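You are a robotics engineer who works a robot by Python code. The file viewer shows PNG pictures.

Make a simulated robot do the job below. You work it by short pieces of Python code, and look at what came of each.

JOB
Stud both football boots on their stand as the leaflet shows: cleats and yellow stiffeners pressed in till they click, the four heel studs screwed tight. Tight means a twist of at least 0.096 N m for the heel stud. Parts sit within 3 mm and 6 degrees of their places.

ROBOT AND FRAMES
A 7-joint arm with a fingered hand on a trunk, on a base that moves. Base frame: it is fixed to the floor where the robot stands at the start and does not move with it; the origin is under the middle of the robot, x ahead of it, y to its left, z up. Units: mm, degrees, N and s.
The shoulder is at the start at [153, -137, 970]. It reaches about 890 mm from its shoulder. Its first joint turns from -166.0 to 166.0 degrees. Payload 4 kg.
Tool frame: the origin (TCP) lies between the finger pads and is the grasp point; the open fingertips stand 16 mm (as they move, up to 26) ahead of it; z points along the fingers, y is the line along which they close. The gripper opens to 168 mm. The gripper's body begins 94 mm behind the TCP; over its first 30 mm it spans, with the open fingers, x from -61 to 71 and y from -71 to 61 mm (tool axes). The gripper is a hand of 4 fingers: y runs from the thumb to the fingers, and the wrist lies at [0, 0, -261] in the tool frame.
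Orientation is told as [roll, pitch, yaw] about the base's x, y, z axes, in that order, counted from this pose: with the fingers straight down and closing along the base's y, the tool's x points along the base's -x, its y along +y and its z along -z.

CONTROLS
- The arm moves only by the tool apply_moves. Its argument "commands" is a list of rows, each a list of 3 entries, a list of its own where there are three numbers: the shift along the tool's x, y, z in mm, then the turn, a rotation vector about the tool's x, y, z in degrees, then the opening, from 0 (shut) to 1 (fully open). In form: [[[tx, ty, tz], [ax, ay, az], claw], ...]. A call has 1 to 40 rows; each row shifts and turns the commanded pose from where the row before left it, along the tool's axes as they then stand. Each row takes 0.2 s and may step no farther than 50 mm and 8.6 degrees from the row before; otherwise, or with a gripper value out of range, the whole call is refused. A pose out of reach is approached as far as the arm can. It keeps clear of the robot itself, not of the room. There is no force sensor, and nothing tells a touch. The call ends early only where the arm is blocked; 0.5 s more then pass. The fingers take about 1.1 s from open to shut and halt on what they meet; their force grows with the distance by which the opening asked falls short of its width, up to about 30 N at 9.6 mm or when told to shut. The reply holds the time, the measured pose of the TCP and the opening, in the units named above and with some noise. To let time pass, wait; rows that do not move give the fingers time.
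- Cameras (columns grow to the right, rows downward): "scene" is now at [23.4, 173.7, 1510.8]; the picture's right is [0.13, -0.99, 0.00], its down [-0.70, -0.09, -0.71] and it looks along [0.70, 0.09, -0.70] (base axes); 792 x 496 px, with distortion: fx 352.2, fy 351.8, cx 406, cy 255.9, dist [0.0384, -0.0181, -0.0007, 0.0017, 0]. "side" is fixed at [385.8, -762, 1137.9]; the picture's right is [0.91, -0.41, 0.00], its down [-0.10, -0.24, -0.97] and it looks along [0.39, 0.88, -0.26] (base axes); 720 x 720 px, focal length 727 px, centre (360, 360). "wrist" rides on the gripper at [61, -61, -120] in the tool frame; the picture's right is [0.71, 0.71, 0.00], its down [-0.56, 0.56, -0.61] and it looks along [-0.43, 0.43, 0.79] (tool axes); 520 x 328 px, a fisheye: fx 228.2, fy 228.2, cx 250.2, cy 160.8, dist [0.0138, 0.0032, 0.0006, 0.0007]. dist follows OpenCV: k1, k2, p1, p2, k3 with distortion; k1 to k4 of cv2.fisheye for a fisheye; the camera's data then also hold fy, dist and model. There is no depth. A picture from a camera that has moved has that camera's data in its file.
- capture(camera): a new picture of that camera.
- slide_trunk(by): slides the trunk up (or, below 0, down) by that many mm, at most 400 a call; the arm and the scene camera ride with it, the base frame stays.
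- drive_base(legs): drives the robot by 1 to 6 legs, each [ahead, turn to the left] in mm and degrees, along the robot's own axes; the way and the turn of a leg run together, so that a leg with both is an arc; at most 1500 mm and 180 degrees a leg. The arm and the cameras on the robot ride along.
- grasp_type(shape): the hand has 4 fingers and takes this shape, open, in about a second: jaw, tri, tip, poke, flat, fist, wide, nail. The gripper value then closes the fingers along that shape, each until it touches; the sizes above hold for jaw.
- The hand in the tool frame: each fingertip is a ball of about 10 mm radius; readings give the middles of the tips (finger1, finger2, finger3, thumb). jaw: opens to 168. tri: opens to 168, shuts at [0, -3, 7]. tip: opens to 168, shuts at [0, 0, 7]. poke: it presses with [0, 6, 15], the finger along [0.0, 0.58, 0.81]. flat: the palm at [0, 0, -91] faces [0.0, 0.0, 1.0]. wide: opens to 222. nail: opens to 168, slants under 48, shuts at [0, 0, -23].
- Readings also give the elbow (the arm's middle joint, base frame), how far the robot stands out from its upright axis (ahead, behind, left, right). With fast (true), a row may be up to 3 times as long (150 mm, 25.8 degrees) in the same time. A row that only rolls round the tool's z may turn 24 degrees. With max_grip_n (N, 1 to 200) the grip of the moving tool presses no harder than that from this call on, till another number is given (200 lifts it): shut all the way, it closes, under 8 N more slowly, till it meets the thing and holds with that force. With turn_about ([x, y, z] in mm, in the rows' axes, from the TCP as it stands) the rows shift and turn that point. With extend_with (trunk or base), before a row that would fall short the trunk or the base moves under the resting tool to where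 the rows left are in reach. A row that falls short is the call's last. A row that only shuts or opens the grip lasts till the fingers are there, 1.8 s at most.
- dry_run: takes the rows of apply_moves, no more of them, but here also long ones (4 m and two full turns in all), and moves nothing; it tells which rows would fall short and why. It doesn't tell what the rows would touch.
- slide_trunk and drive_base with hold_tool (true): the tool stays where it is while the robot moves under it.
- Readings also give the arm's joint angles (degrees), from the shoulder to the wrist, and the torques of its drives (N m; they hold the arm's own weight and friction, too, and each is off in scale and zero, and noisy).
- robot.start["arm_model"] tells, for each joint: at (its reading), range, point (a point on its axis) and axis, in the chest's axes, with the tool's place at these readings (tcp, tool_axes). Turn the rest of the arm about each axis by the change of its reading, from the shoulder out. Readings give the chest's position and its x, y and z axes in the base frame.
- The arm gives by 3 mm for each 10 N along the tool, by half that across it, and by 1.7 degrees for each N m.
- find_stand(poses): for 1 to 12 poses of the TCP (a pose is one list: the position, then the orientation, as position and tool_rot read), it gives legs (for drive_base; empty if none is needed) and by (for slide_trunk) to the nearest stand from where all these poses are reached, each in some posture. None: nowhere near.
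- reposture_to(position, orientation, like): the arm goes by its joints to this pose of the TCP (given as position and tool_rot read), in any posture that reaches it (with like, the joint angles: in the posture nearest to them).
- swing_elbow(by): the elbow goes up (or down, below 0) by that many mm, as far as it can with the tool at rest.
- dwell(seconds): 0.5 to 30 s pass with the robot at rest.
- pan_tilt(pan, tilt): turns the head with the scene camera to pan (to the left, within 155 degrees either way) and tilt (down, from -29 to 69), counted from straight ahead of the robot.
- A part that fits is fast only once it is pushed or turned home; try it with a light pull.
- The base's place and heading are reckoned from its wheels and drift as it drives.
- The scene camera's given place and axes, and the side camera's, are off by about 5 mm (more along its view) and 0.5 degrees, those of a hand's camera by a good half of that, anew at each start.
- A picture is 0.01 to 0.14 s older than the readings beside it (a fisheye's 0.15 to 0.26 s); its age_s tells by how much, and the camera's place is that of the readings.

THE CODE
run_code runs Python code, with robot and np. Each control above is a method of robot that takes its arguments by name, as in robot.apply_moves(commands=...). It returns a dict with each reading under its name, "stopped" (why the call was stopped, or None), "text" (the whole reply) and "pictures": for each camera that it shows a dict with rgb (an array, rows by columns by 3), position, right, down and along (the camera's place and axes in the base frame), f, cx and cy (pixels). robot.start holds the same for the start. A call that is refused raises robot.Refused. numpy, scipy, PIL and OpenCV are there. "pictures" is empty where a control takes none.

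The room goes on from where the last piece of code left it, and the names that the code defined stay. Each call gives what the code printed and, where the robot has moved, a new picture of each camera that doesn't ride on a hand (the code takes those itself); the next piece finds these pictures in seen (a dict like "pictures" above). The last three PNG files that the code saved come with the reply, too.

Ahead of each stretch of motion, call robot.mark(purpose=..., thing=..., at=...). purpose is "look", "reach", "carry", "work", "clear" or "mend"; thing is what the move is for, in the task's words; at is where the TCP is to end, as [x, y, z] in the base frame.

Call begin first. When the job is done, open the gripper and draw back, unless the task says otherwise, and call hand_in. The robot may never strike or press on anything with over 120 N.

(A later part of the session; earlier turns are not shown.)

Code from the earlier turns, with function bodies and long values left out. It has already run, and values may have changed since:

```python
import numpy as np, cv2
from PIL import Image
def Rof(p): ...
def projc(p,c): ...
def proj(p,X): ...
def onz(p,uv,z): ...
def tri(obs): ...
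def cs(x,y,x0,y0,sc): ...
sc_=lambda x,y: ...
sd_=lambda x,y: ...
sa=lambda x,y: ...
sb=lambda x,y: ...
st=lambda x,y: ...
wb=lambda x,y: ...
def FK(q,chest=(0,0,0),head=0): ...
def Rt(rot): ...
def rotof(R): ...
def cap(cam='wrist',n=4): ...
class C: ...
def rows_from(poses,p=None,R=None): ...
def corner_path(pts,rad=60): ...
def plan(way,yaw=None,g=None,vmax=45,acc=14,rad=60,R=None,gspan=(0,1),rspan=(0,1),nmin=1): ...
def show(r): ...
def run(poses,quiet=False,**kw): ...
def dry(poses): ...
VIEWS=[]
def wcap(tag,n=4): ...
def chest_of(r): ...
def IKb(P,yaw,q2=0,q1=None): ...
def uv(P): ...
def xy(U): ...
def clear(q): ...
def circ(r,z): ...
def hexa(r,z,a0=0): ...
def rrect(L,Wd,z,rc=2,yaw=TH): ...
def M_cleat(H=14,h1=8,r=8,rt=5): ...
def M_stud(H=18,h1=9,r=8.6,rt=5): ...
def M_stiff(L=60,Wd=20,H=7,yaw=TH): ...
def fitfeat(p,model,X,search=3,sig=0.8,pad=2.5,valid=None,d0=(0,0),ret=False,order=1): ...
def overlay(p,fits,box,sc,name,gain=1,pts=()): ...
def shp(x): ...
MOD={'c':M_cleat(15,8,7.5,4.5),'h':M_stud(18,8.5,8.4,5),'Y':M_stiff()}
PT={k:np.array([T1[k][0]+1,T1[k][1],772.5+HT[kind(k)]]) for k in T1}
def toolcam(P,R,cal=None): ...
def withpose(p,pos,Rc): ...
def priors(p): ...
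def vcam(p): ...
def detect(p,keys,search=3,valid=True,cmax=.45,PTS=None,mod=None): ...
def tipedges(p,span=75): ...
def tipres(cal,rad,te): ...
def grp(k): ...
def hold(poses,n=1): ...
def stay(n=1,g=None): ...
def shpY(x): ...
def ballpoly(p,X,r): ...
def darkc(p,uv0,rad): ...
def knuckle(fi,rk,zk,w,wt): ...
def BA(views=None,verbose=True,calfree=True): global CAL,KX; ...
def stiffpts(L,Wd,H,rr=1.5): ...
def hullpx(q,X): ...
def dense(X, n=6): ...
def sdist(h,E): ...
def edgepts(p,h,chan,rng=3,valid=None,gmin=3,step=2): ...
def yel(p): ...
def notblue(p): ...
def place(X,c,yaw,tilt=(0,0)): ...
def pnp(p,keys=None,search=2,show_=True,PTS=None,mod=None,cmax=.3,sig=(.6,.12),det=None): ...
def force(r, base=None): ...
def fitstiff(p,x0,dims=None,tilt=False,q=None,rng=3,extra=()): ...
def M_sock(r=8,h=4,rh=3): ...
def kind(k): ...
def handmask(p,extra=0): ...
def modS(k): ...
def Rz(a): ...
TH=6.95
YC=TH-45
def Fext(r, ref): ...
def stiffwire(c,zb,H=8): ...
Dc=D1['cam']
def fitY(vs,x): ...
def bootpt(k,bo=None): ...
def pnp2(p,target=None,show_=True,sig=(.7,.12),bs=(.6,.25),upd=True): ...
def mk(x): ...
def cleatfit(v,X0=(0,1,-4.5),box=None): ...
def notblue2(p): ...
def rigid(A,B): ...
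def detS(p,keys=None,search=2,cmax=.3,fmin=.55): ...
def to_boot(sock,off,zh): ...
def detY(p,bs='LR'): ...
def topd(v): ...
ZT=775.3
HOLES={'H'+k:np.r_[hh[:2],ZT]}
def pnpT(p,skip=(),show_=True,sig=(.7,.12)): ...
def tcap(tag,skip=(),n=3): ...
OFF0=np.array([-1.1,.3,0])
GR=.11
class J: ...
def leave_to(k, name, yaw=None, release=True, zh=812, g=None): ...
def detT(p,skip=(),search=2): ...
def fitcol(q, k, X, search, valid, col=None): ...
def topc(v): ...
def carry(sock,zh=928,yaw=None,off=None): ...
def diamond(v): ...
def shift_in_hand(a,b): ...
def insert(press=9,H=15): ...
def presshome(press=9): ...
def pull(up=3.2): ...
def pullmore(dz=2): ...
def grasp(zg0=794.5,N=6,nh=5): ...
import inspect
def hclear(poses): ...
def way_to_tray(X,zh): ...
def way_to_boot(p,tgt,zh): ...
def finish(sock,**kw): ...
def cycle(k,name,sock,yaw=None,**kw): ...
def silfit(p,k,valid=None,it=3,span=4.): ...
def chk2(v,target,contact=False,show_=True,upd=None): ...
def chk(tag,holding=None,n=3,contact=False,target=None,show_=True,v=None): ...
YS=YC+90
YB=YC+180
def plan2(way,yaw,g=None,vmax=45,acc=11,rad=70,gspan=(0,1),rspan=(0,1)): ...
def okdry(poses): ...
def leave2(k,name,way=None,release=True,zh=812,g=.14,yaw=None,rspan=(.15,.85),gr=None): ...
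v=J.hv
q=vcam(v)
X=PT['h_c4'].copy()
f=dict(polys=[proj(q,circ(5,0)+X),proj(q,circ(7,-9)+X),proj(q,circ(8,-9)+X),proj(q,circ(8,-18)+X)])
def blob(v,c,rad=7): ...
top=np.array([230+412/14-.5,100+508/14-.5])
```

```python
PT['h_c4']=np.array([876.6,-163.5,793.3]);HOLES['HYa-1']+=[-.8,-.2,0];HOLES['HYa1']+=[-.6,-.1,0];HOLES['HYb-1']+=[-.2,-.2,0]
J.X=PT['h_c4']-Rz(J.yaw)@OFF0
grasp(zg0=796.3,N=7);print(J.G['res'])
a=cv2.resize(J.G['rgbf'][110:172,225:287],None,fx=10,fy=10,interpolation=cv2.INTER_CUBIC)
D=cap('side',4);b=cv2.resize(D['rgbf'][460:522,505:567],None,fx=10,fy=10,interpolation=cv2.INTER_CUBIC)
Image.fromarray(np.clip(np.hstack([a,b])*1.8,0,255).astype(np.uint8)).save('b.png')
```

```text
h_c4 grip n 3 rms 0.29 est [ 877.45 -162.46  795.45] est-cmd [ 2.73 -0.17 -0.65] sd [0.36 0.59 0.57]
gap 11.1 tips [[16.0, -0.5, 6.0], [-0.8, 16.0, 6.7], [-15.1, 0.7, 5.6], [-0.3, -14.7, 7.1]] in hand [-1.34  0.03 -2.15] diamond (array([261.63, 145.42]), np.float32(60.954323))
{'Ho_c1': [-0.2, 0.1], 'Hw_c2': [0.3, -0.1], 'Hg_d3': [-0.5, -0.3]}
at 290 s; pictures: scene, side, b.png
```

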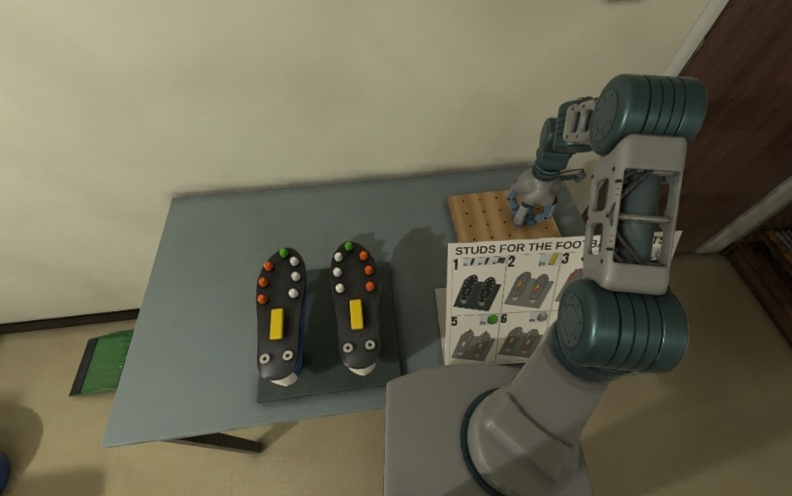

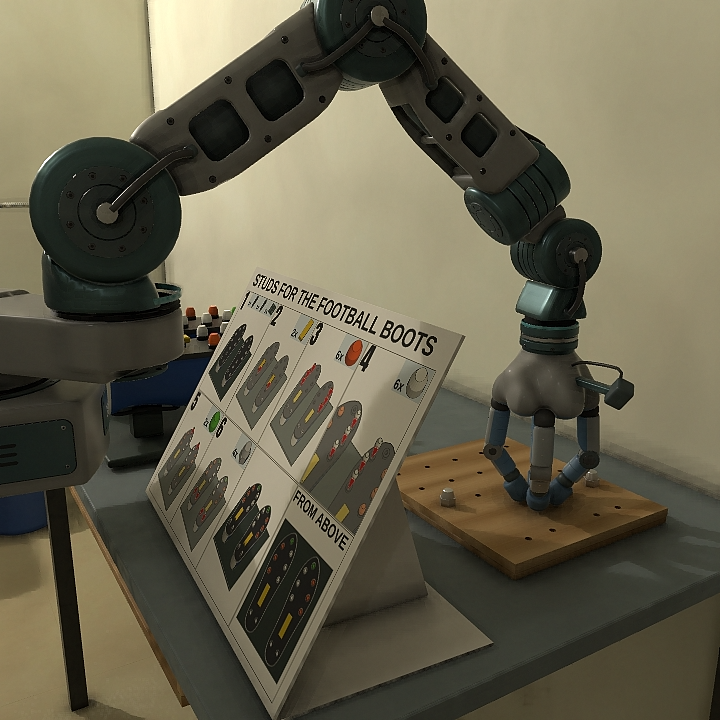

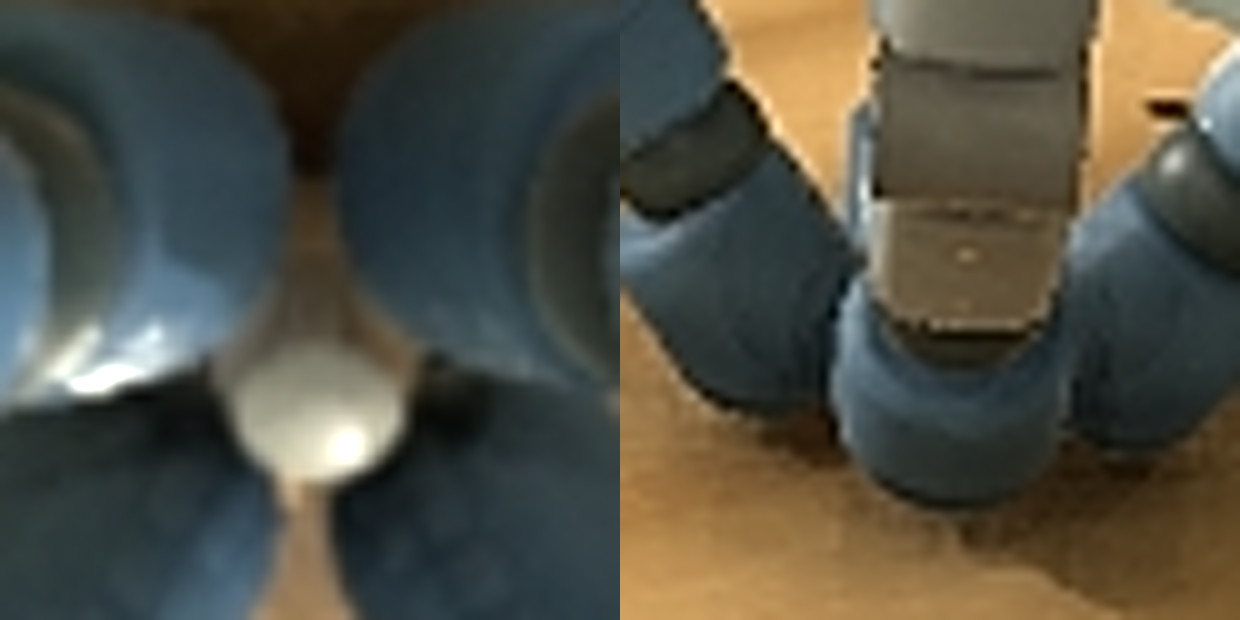

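```python
p=C.p.copy();R=C.R.copy();J.ptray=p
robot.mark(purpose='carry',thing='heel stud',at=[float(PT['Lh1'][0]),float(PT['Lh1'][1]),922.])
r=run([(p+[0,0,z],R,0.) for z in (3,9,18,30,36,36)],quiet=True);print(r['finger_gap'],r['fingertips'],r['position'])
J.lv=wcap('lifted',3);VIEWS.pop()
a=cv2.resize(J.lv['rgbf'][110:172,225:287],None,fx=12,fy=12,interpolation=cv2.INTER_CUBIC)
D=cap('side',6);b=cv2.resize(D['rgbf'][455:517,510:572],None,fx=12,fy=12,interpolation=cv2.INTER_CUBIC)
Image.fromarray(np.clip(np.hstack([a,b])*1.8,0,255).astype(np.uint8)).save('b.png')
print([proj(Dc,PT['h_c4']+[0,0,36-18-d])[0].round(1) for d in (0,5,10)])
```

```text
9.9 [[12.8, -0.3, 5.4], [-0.1, 14.2, 6.2], [-12.9, -0.1, 5.3], [-0.2, -11.9, 6.3]] [876.5, -161.5, 832.8]
[array([538.3, 472.7]), array([538.1, 476.8]), array([537.8, 481. ])]
at 292 s; pictures: scene, side, b.png
```

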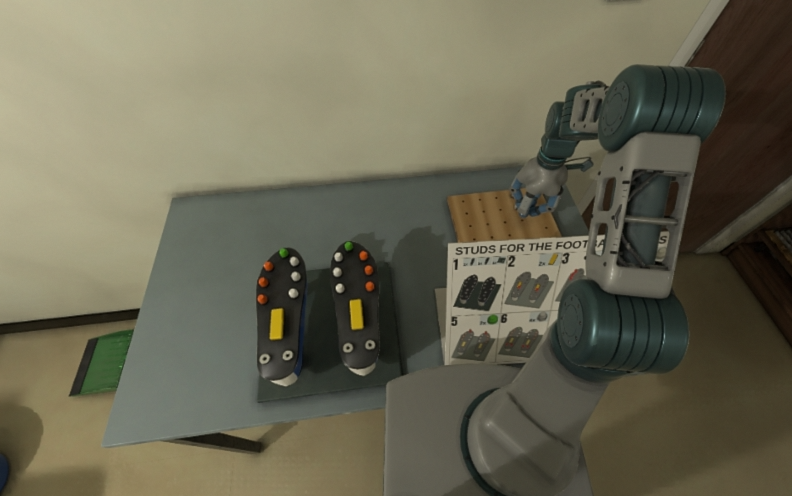

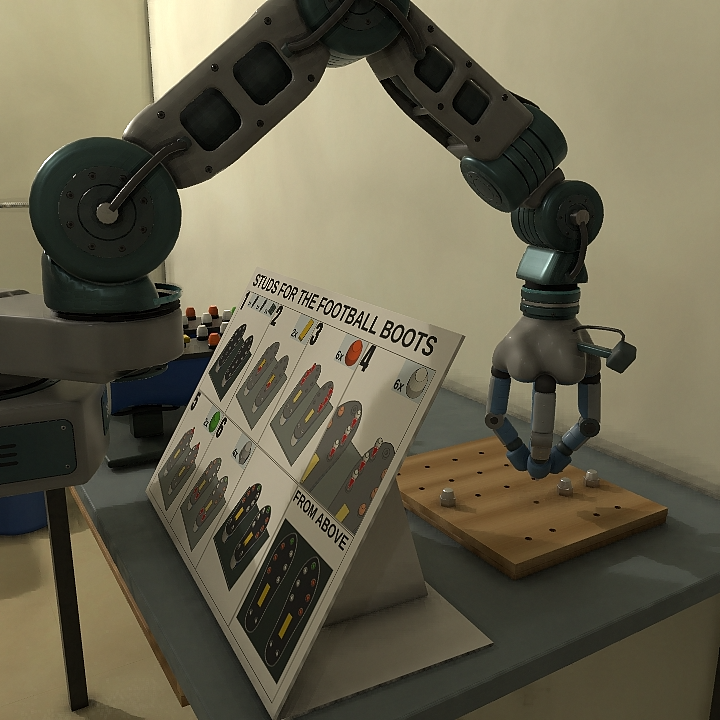

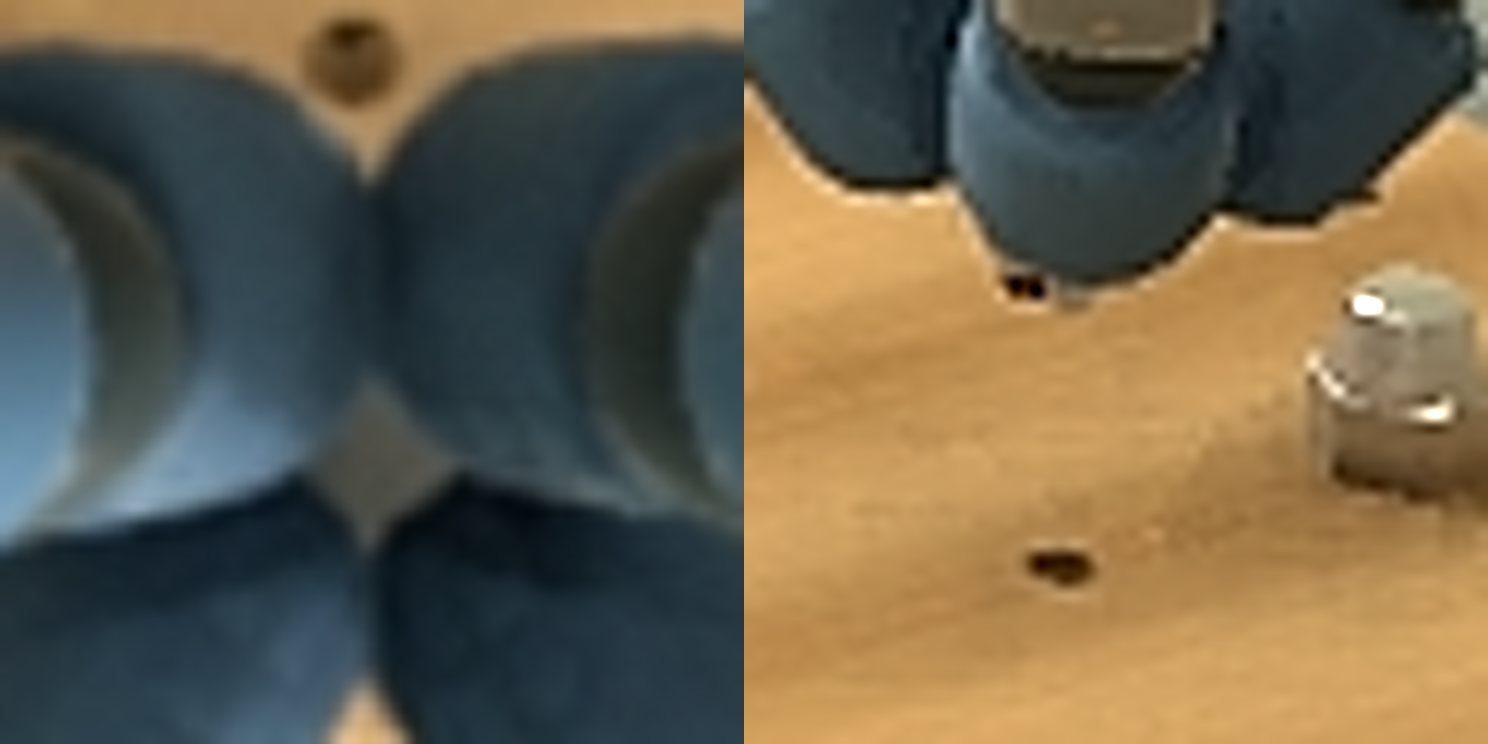

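```python
r=robot.dwell(seconds=.5);print(r['finger_gap'],r['fingertips'])
w2=wcap('lifted2',4);VIEWS.pop();D2=cap('side',8)
a=np.hstack([cv2.resize(w_['rgbf'][125:170,235:277],None,fx=12,fy=12,interpolation=cv2.INTER_CUBIC) for w_ in (J.G,J.lv,w2)])
b=np.hstack([cv2.resize(w_['rgbf'][465:490,517:559],None,fx=12,fy=12,interpolation=cv2.INTER_CUBIC) for w_ in (D,D2)]);b=np.hstack([b,128+4*(b[:,504:]-b[:,:504])])
Image.fromarray(np.clip(np.vstack([a*2.2,b*1.3]),0,255).astype(np.uint8)).save('b.png')
```

```text
9.9 [[12.8, -0.3, 5.4], [-0.1, 14.2, 6.2], [-12.9, -0.1, 5.3], [-0.2, -11.9, 6.3]]
at 292 s; pictures: scene, side, b.png
```

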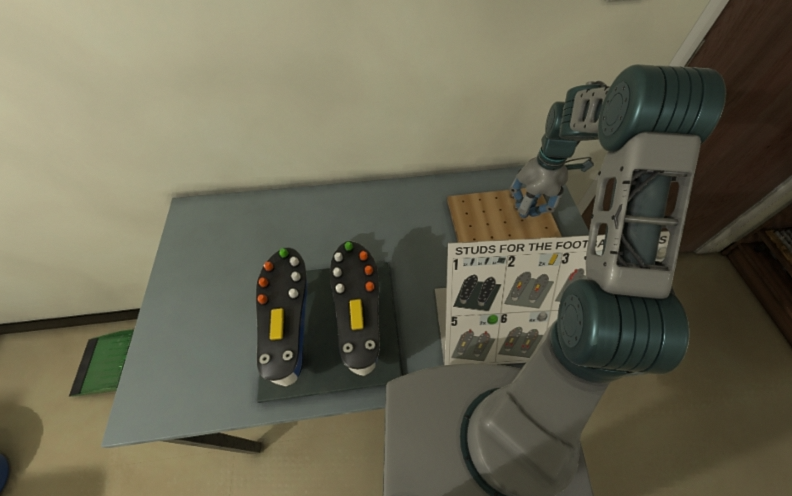

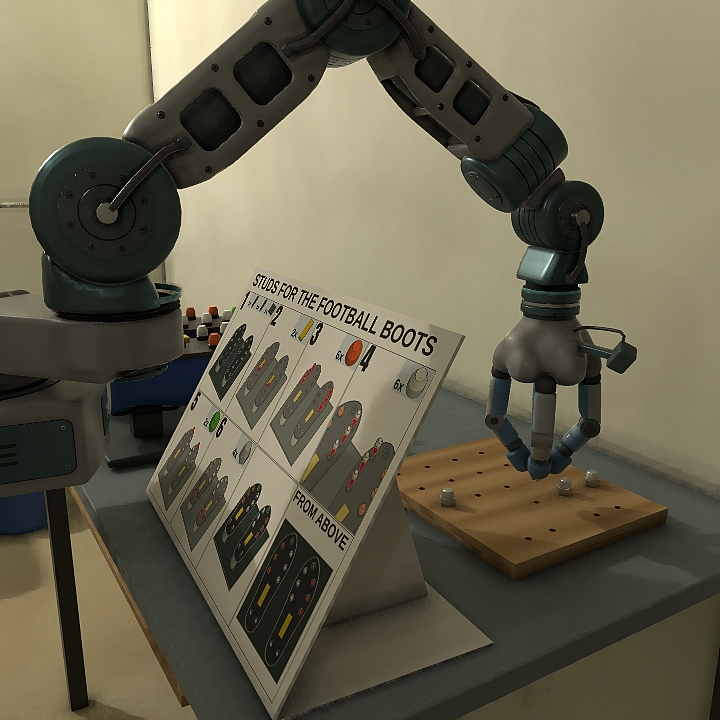

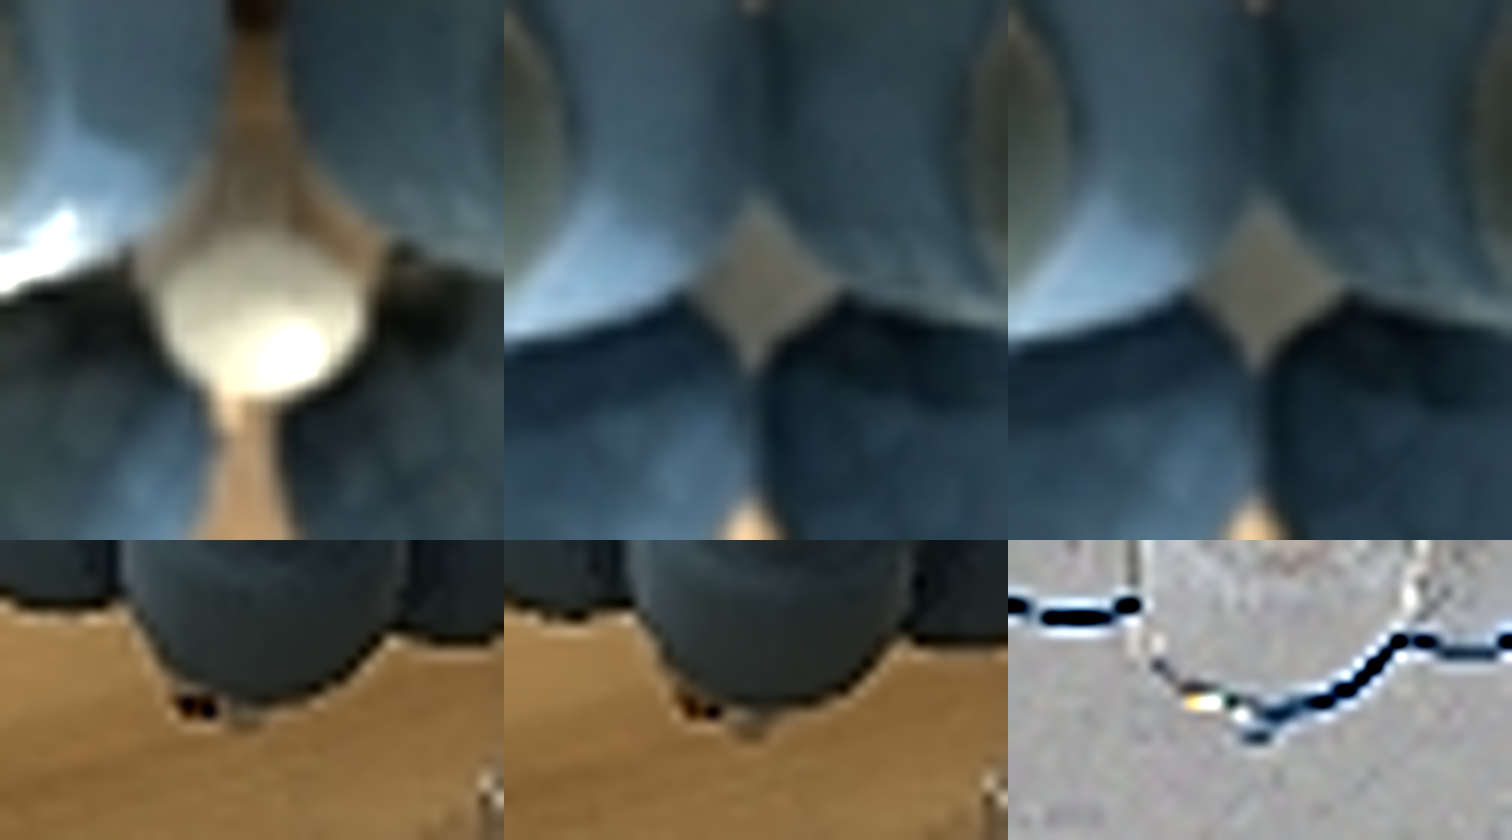

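```python
def way_heel(tgt,zh):
    u0=uv(C.p);ut=uv(tgt);first=[np.r_[C.p[:2],max(C.p[2]+18,858)]] if u0[0]>790 else [np.r_[C.p[:2],max(C.p[2]+4,830)],xy([800,u0[1]+30,872])]
    return first+[xy([810,min(90,u0[1]+330),965]),np.r_[xy([ut[0]+(800-ut[0])*.16,ut[1]-(ut[1]-140)*.16,0])[:2],972],np.r_[tgt[:2],zh+16],np.r_[tgt[:2],zh]]
def carry2(sock,zh=932,yaw=None,off=None,lift=(),rspan=(.3,.9)):
    yaw=YB if yaw is None else yaw;J.sock=sock;J.yawb=yaw;J.off=OFF0.copy() if off is None else off
    tgt=PT[sock]-Rz(yaw)@J.off;p=C.p.copy();R=C.R.copy();L=[(p+[0,0,z],R,0.) for z in lift]
    if L: C.p=L[-1][0]
    Pp=L+hold(plan2(way_heel(tgt,zh),yaw,rspan=rspan),3);C.p=p
    print('rows',len(Pp),'hand clear',hclear(Pp).min(0).round(0));okdry(Pp);assert hclear(Pp).min()>20
    robot.mark(purpose='carry',thing=J.name,at=[float(tgt[0]),float(tgt[1]),924.])
    J.ref=r=run(Pp,quiet=True);C.yaw=yaw
    print('t',r['time_s'],'q',r['joint angles'],'chest',r['chest position'][2],'clear',min(clear(r['joint angles']).values()),'gap',r['finger_gap'],r['fingertips'],r['joints allow a turn about the tool\'s z of'])
    J.bv=v=chk(J.k+' at '+sock,None,4,target=[sock]);J.Dh=cap('side',4);print(v['res'],'socket in hand',Rz(-yaw)@v['rel'])
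    a=np.hstack([cv2.resize(w_['rgbf'][112:172,230:282],None,fx=9,fy=9,interpolation=cv2.INTER_CUBIC) for w_ in (J.lv,v)])
    Image.fromarray(np.clip(a*1.8,0,255).astype(np.uint8)).save('b.png')
    overlay(v,v['obs'].values(),(0,0,520,300),3,'a.png',gain=1.3)
print(list(C.last.keys()))
carry2('Lh1')
```

```text
['stopped', 'text', 'time_s', 'position', 'tool_rot', 'finger_gap', 'shape', 'fingertips', 'joint angles', 'joint torques', 'elbow', "joints allow a turn about the tool's z of", 'trunk travel left (down, up)', 'robot x, y, heading', 'stands out', 'chest position', 'chest axes', 'head pan, tilt', 'pictures']
rows 24 hand clear [131.  84. 155.]
t 296.9 q [-10.5, -83.7, 22.6, 103.3, -0.1, 53.9, -138.2] chest 1103.4 clear 63 gap 9.4 [[13.5, 0.4, 5.6], [-0.1, 14.2, 6.2], [-12.9, -0.1, 5.3], [-0.2, -11.9, 6.3]] [310.0, -30.0]
h_c4 at Lh1 n 3 rms 0.13 est [466.69 415.26 932.38] est-cmd [-1.59 -0.65  0.38] [-0.01  0.03  0.05] boots [0.19 1.37 0.71] [0.25 0.07 0.64] rel [  2.34  -0.66 -35.28] sd [0.27 0.42 0.64]
{'Rh1': [-0.1, -0.1], 'Rh2': [0.1, 0.3], 'LY': [-0.1, 0.0]} socket in hand [ -2.25  -0.92 -35.28]
at 297 s; pictures: scene, side, b.png, a.png
```

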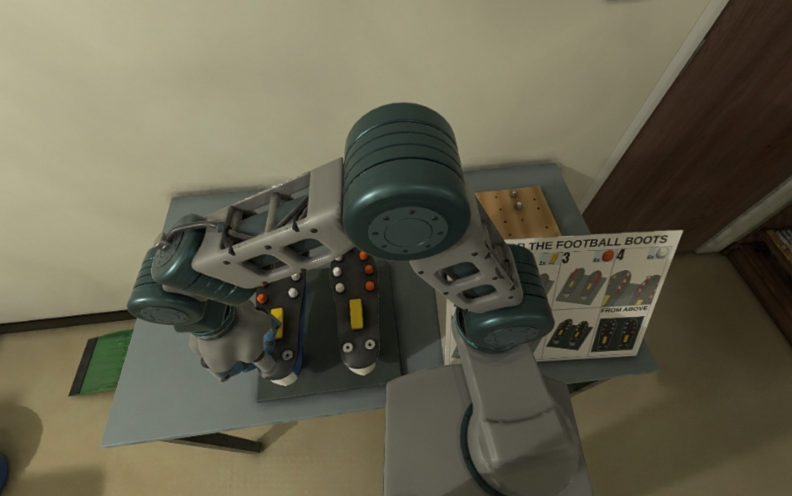

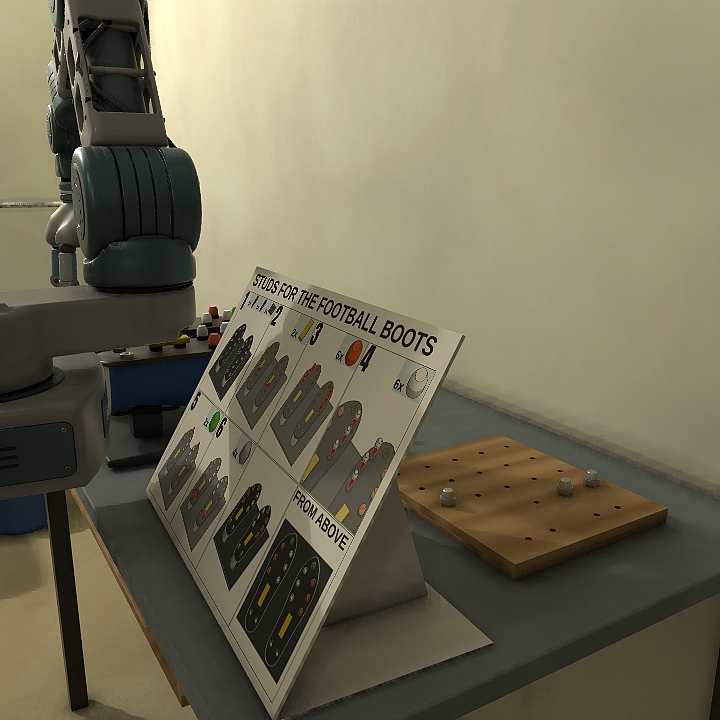

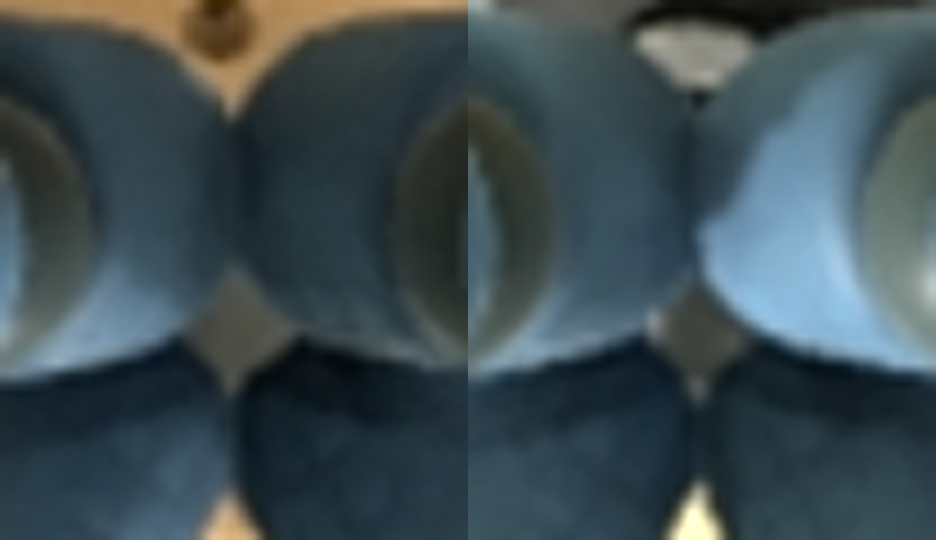

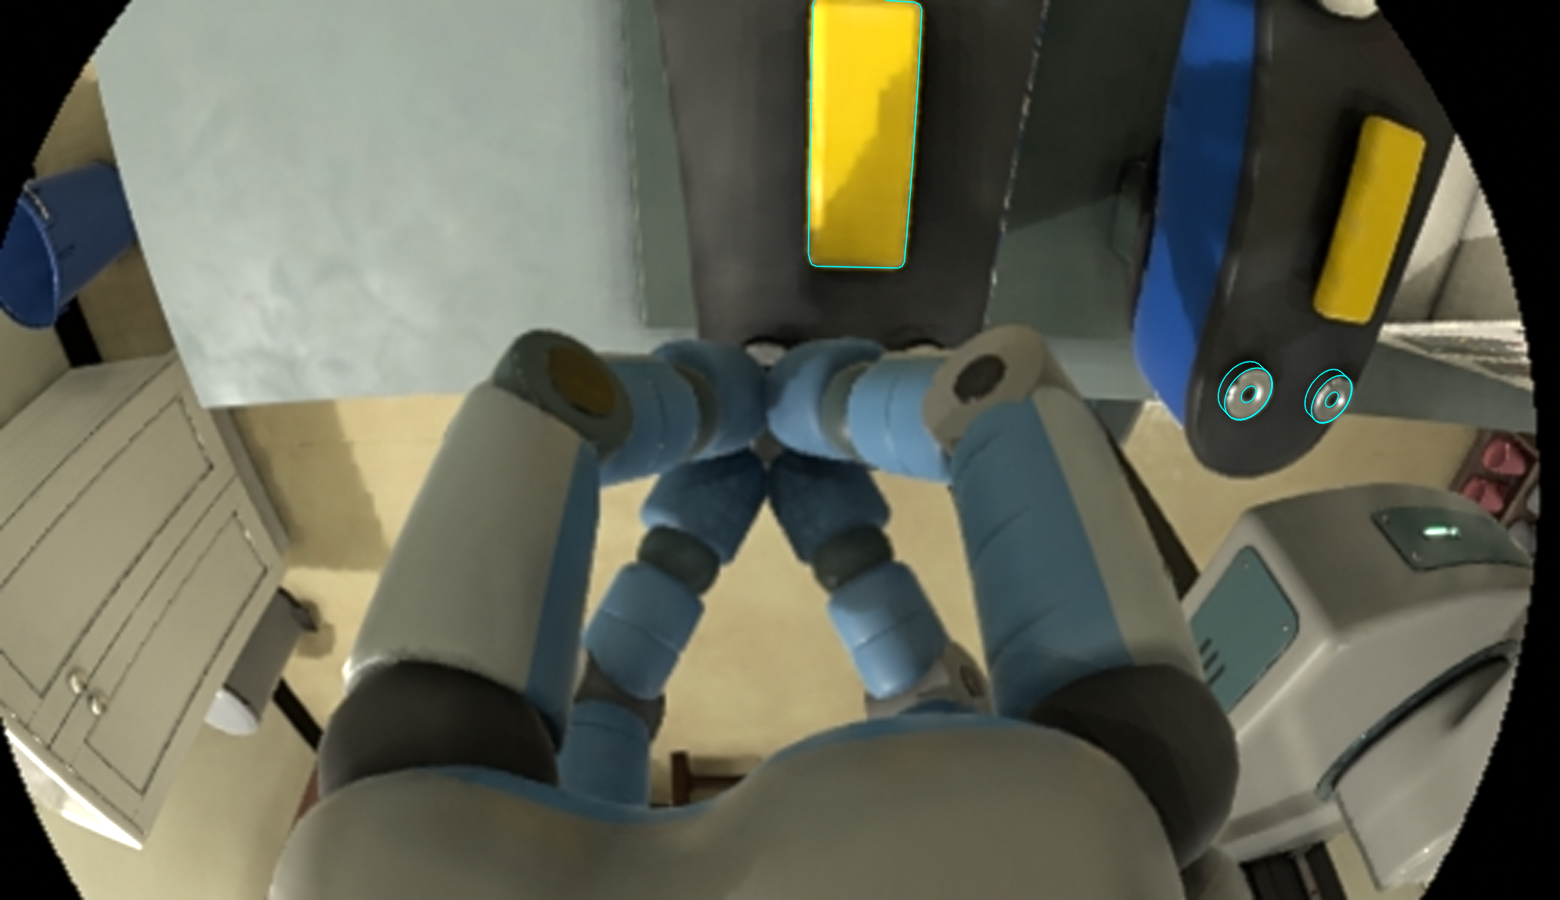

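```python
v=J.bv;q=vcam(v)
fs=[dict(polys=[proj(q,circ(8.7,0)+PT[k]),proj(q,circ(3,0)+PT[k])]) for k in ('Lh1','Lh2')]+[v['obs']['LY']]
overlay(v,fs,(235,75,325,135),16,'a.png',gain=1.7);overlay(v,[],(235,75,325,135),16,'b.png',gain=1.7)
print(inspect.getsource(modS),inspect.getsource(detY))
```

```text
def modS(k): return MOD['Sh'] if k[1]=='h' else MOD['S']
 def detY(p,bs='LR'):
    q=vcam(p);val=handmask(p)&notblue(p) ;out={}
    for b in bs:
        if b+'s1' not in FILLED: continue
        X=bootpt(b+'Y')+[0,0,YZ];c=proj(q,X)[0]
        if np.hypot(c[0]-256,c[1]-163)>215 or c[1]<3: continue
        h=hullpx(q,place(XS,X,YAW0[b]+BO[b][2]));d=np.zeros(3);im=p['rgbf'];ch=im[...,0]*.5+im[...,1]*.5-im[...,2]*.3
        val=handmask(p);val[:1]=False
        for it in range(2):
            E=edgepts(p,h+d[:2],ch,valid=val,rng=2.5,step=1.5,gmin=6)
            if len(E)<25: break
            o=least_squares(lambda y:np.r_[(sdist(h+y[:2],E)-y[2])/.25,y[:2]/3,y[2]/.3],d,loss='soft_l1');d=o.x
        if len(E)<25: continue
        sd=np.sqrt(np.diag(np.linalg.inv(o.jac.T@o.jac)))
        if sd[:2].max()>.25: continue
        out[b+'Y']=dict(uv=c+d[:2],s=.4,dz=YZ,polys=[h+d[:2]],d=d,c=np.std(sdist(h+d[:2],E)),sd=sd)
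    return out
at 297 s; pictures: a.png, b.png
```

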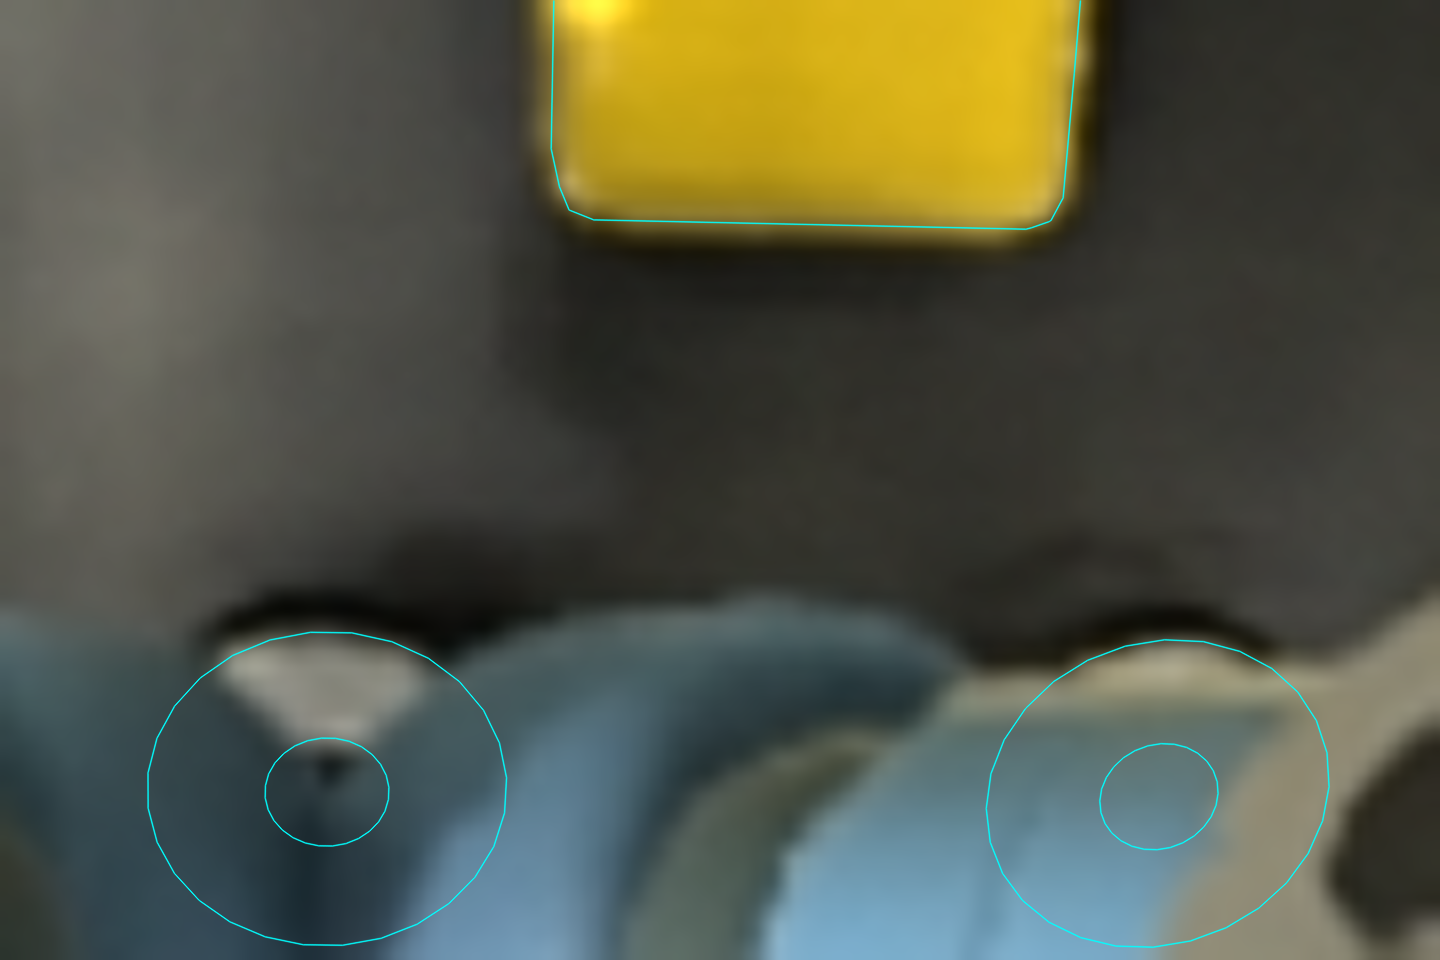

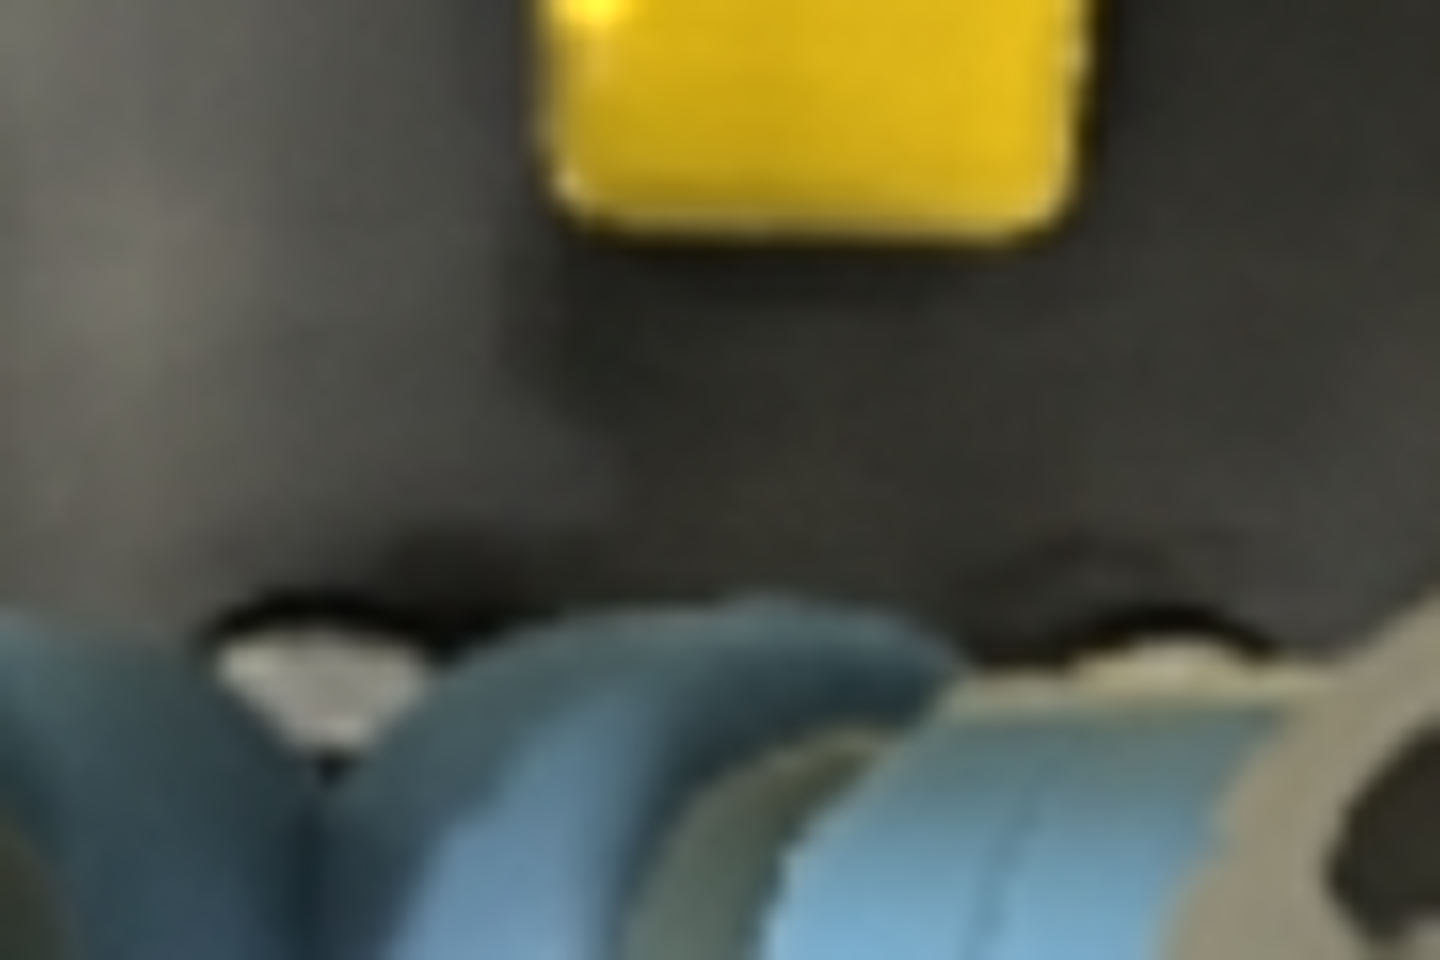

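```python
need=Rz(J.yawb)@np.array([-1.1,-1.05,0]);J.p0=p0=C.p+need;R=C.R.copy()
robot.mark(purpose='carry',thing=J.name,at=[float(p0[0]),float(p0[1]),924.])
r=run(hold([(np.r_[p0[:2],z],R,0.) for z in (931,929,926.5,924.8,923.8)],2),quiet=True);F=Fext(r,J.ref)
print('F',F,'meas-cmd',np.array(r['position'])-C.p,r['fingertips'],r['joint torques'])
v=chk('in',None,4,True,target=['Lh1']);print('socket in hand',Rz(-C.yaw)@v['rel']);J.iv=v
a=np.hstack([cv2.resize(w_['rgbf'][108:172,230:282],None,fx=9,fy=9,interpolation=cv2.INTER_CUBIC) for w_ in (J.bv,v)])
Image.fromarray(np.clip(a*1.8,0,255).astype(np.uint8)).save('b.png')
```

```text
F [ 0.08 -0.62  4.98] meas-cmd [ 0.   -1.06  1.3 ] [[13.0, 0.3, 5.6], [-0.2, 13.2, 5.9], [-12.4, -0.6, 4.7], [-0.2, -11.9, 6.3]] [-0.41, -0.52, -11.55, -4.01, 0.07, -0.18, 0.04]
in n 3 rms 0.11 est [469.23 415.41 925.6 ] est-cmd [-0.57 -0.65  1.8 ] [0.09 0.06 0.09] boots [0.14 1.09 0.75] [0.39 0.09 0.67] rel [ -0.25  -1.19 -28.5 ] sd [0.28 0.43 0.75]
socket in hand [ -0.54   1.09 -28.5 ]
at 299 s; pictures: scene, side, b.png
```

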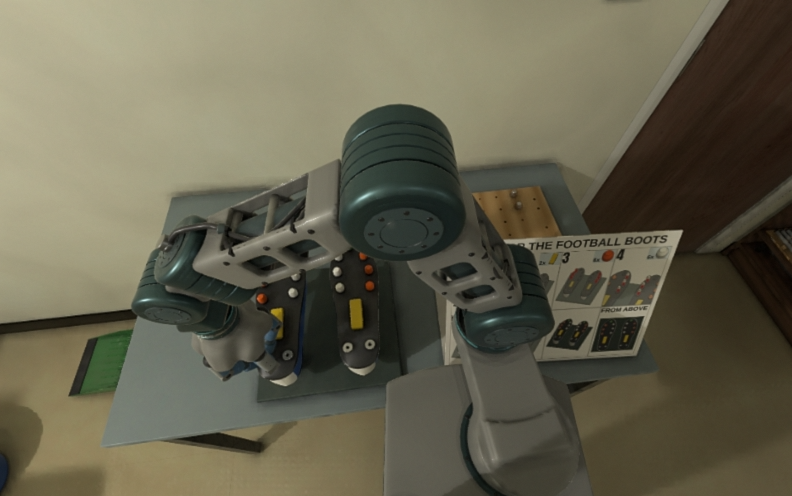

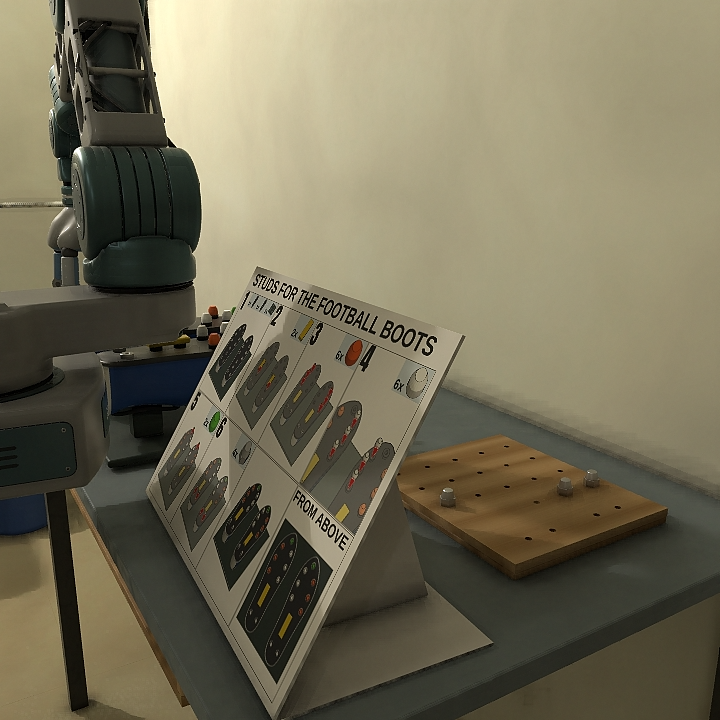

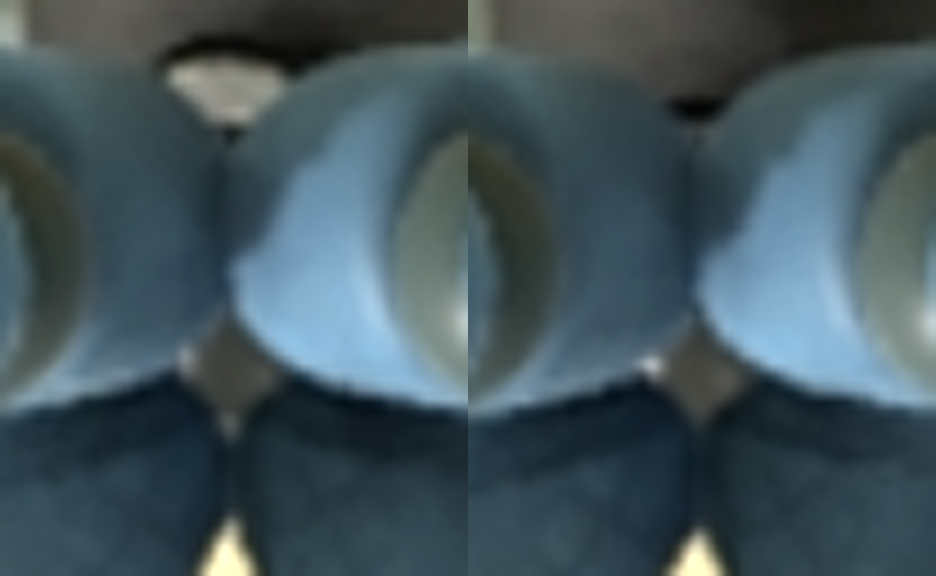

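```python
def roll(dyaw,dp=(0,0,0),g=0.,step=22.,ease=True):
    # rows that turn the hand by dyaw (below 0: clockwise from above) and shift it by dp
    n=int(np.ceil(abs(dyaw)/step))+(1 if ease and abs(dyaw)>40 else 0);w=np.ones(n)
    if ease and n>2: w[0]=w[-1]=.5
    t=np.cumsum(w)/w.sum();return [(C.p+np.array(dp)*x,Rt([0,0,C.yaw+dyaw*x]),g) for x in t]
def turn(dyaw,dp=(0,0,0),g=0.,nh=1,step=22.,**kw):
    Pp=roll(dyaw,dp,g,step);r=run(hold(Pp,nh) if nh else Pp,quiet=True,**kw);C.yaw+=dyaw;return r
def state(r,tag=''):
    print(tag,'t',r['time_s'],'yaw %.0f'%C.yaw,'cmd z %.1f'%C.p[2],'F',Fext(r,J.ref).round(1),'meas-cmd',(np.array(r['position'])-C.p).round(1),'tq7',r['joint torques'][6],'q',r['joint angles'],'tips r',[round(float(np.hypot(t[0],t[1])),1) for t in r['fingertips']])
robot.mark(purpose='work',thing='heel stud',at=C.p.tolist())
try:
    r=turn(-120,(-.5,-.2,0))
except robot.Refused as e:
    print('refused',e);r=turn(-120)
state(r)
v=chk('turn',None,4,True,target=['Lh1']);print('socket in hand',Rz(-C.yaw)@v['rel']);overlay(v,v['obs'].values(),(0,0,520,300),3,'a.png',gain=1.3)
```

```text
t 300.5 yaw 22 cmd z 923.8 F [ 0.5 -1.1  3.1] meas-cmd [ 0.1 -0.7  0.9] tq7 0.09 q [-10.0, -84.2, 24.1, 103.3, 0.4, 52.5, -18.3] tips r [12.4, 13.2, 12.4, 11.9]
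turn n 5 rms 0.21 est [469.88 417.14 924.17] est-cmd [0.58 1.28 0.37] [ 0.15 -0.25  1.3 ] boots [-0.18  0.8  -0.97] [0.25 0.07 0.64] rel [ -1.01   0.4  -27.07] sd [0.27 0.27 0.56]
socket in hand [ -0.79   0.75 -27.07]
at 301 s; pictures: scene, side, a.png
```

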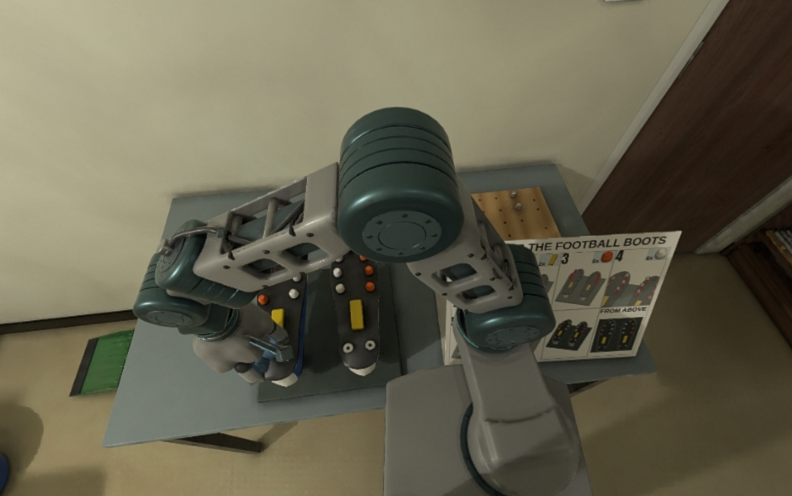

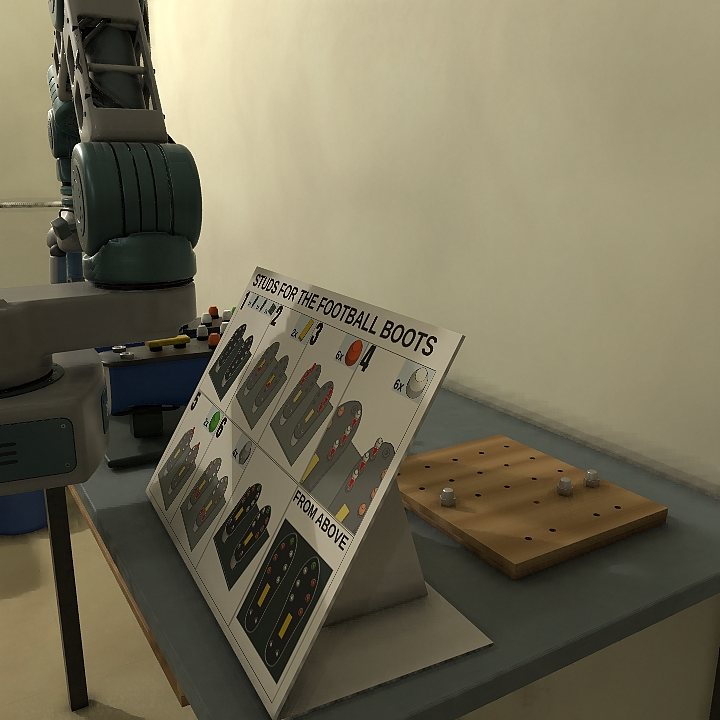

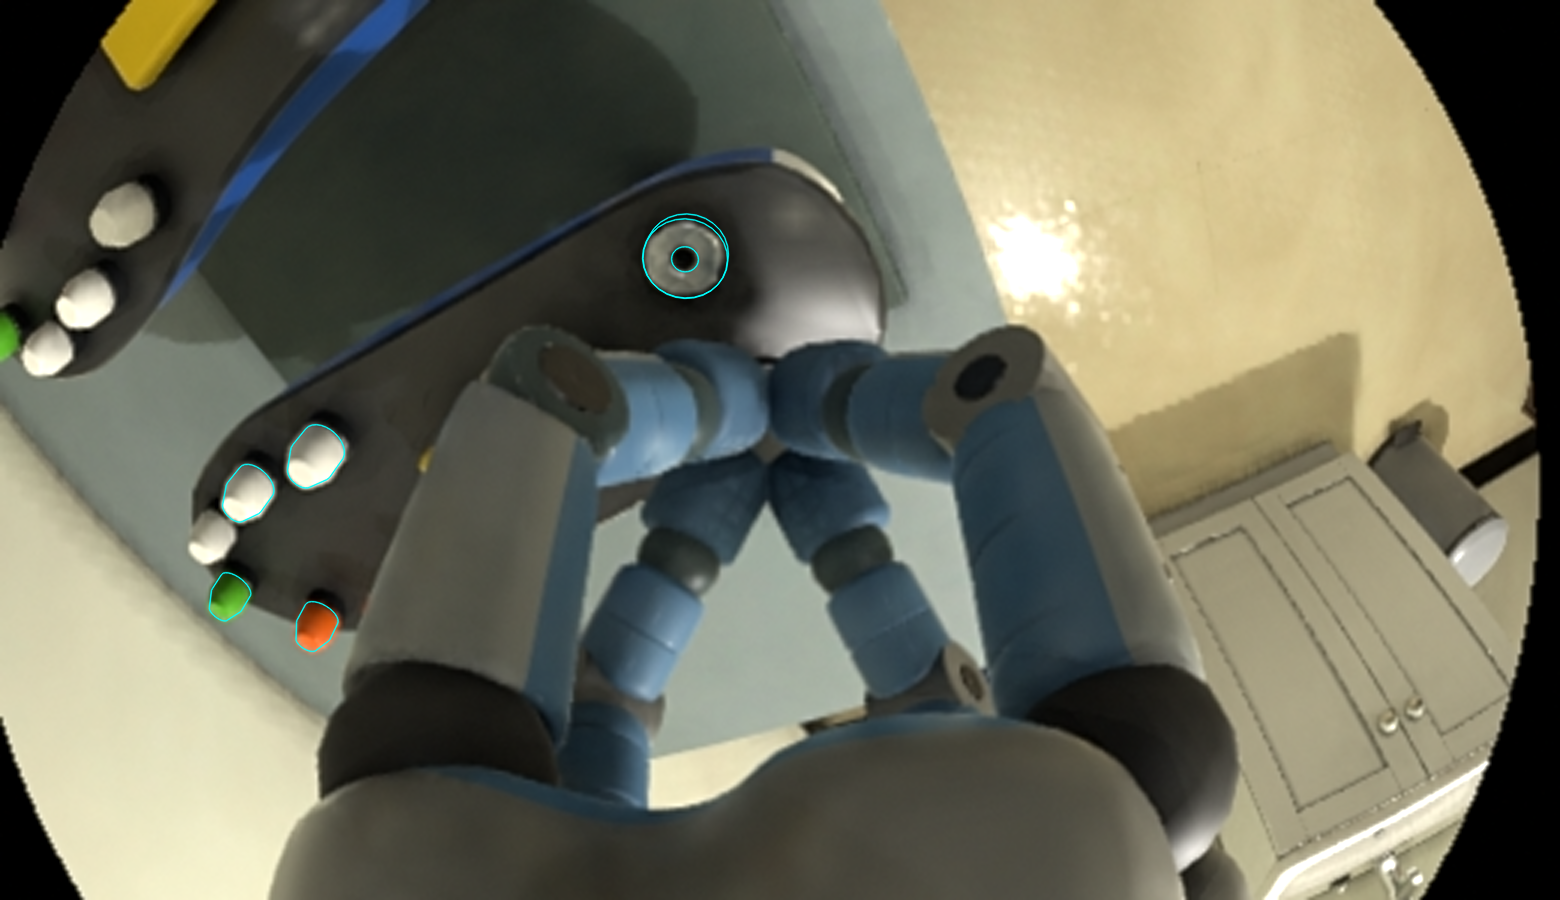

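```python
r=turn(-184,(0,0,-1.0),nh=2);state(r)
v=chk('turn',None,4,True,target=['Lh1']);print('socket in hand',Rz(-C.yaw)@v['rel']);overlay(v,v['obs'].values(),(0,0,520,300),3,'a.png',gain=1.3)
a=np.hstack([cv2.resize(w_['rgbf'][108:172,230:282],None,fx=9,fy=9,interpolation=cv2.INTER_CUBIC) for w_ in (J.iv,v)])
Image.fromarray(np.clip(a*1.8,0,255).astype(np.uint8)).save('b.png');print(r['joints allow a turn about the tool\'s z of'],r['chest position'])
```

```text
t 303.0 yaw -162 cmd z 922.8 F [-0.4  0.4  6.7] meas-cmd [-0.4 -1.1  1.4] tq7 0.07 q [-14.2, -79.3, 21.9, 106.8, -0.3, 51.1, 165.3] tips r [12.4, 13.2, 12.9, 11.9]
turn n 8 rms 0.15 est [468.99 415.96 923.61] est-cmd [-0.31  0.1   0.81] [0.   0.37 0.39] boots [0.21 0.69 0.3 ] [0.23 0.44 0.57] rel [  0.11  -1.18 -26.51] sd [0.28 0.46 0.57]
socket in hand [  0.26   1.16 -26.51]
[0.0, -330.0] [270.0, -1.0, 1106.8]
at 303 s; pictures: scene, side, a.png, b.png
```

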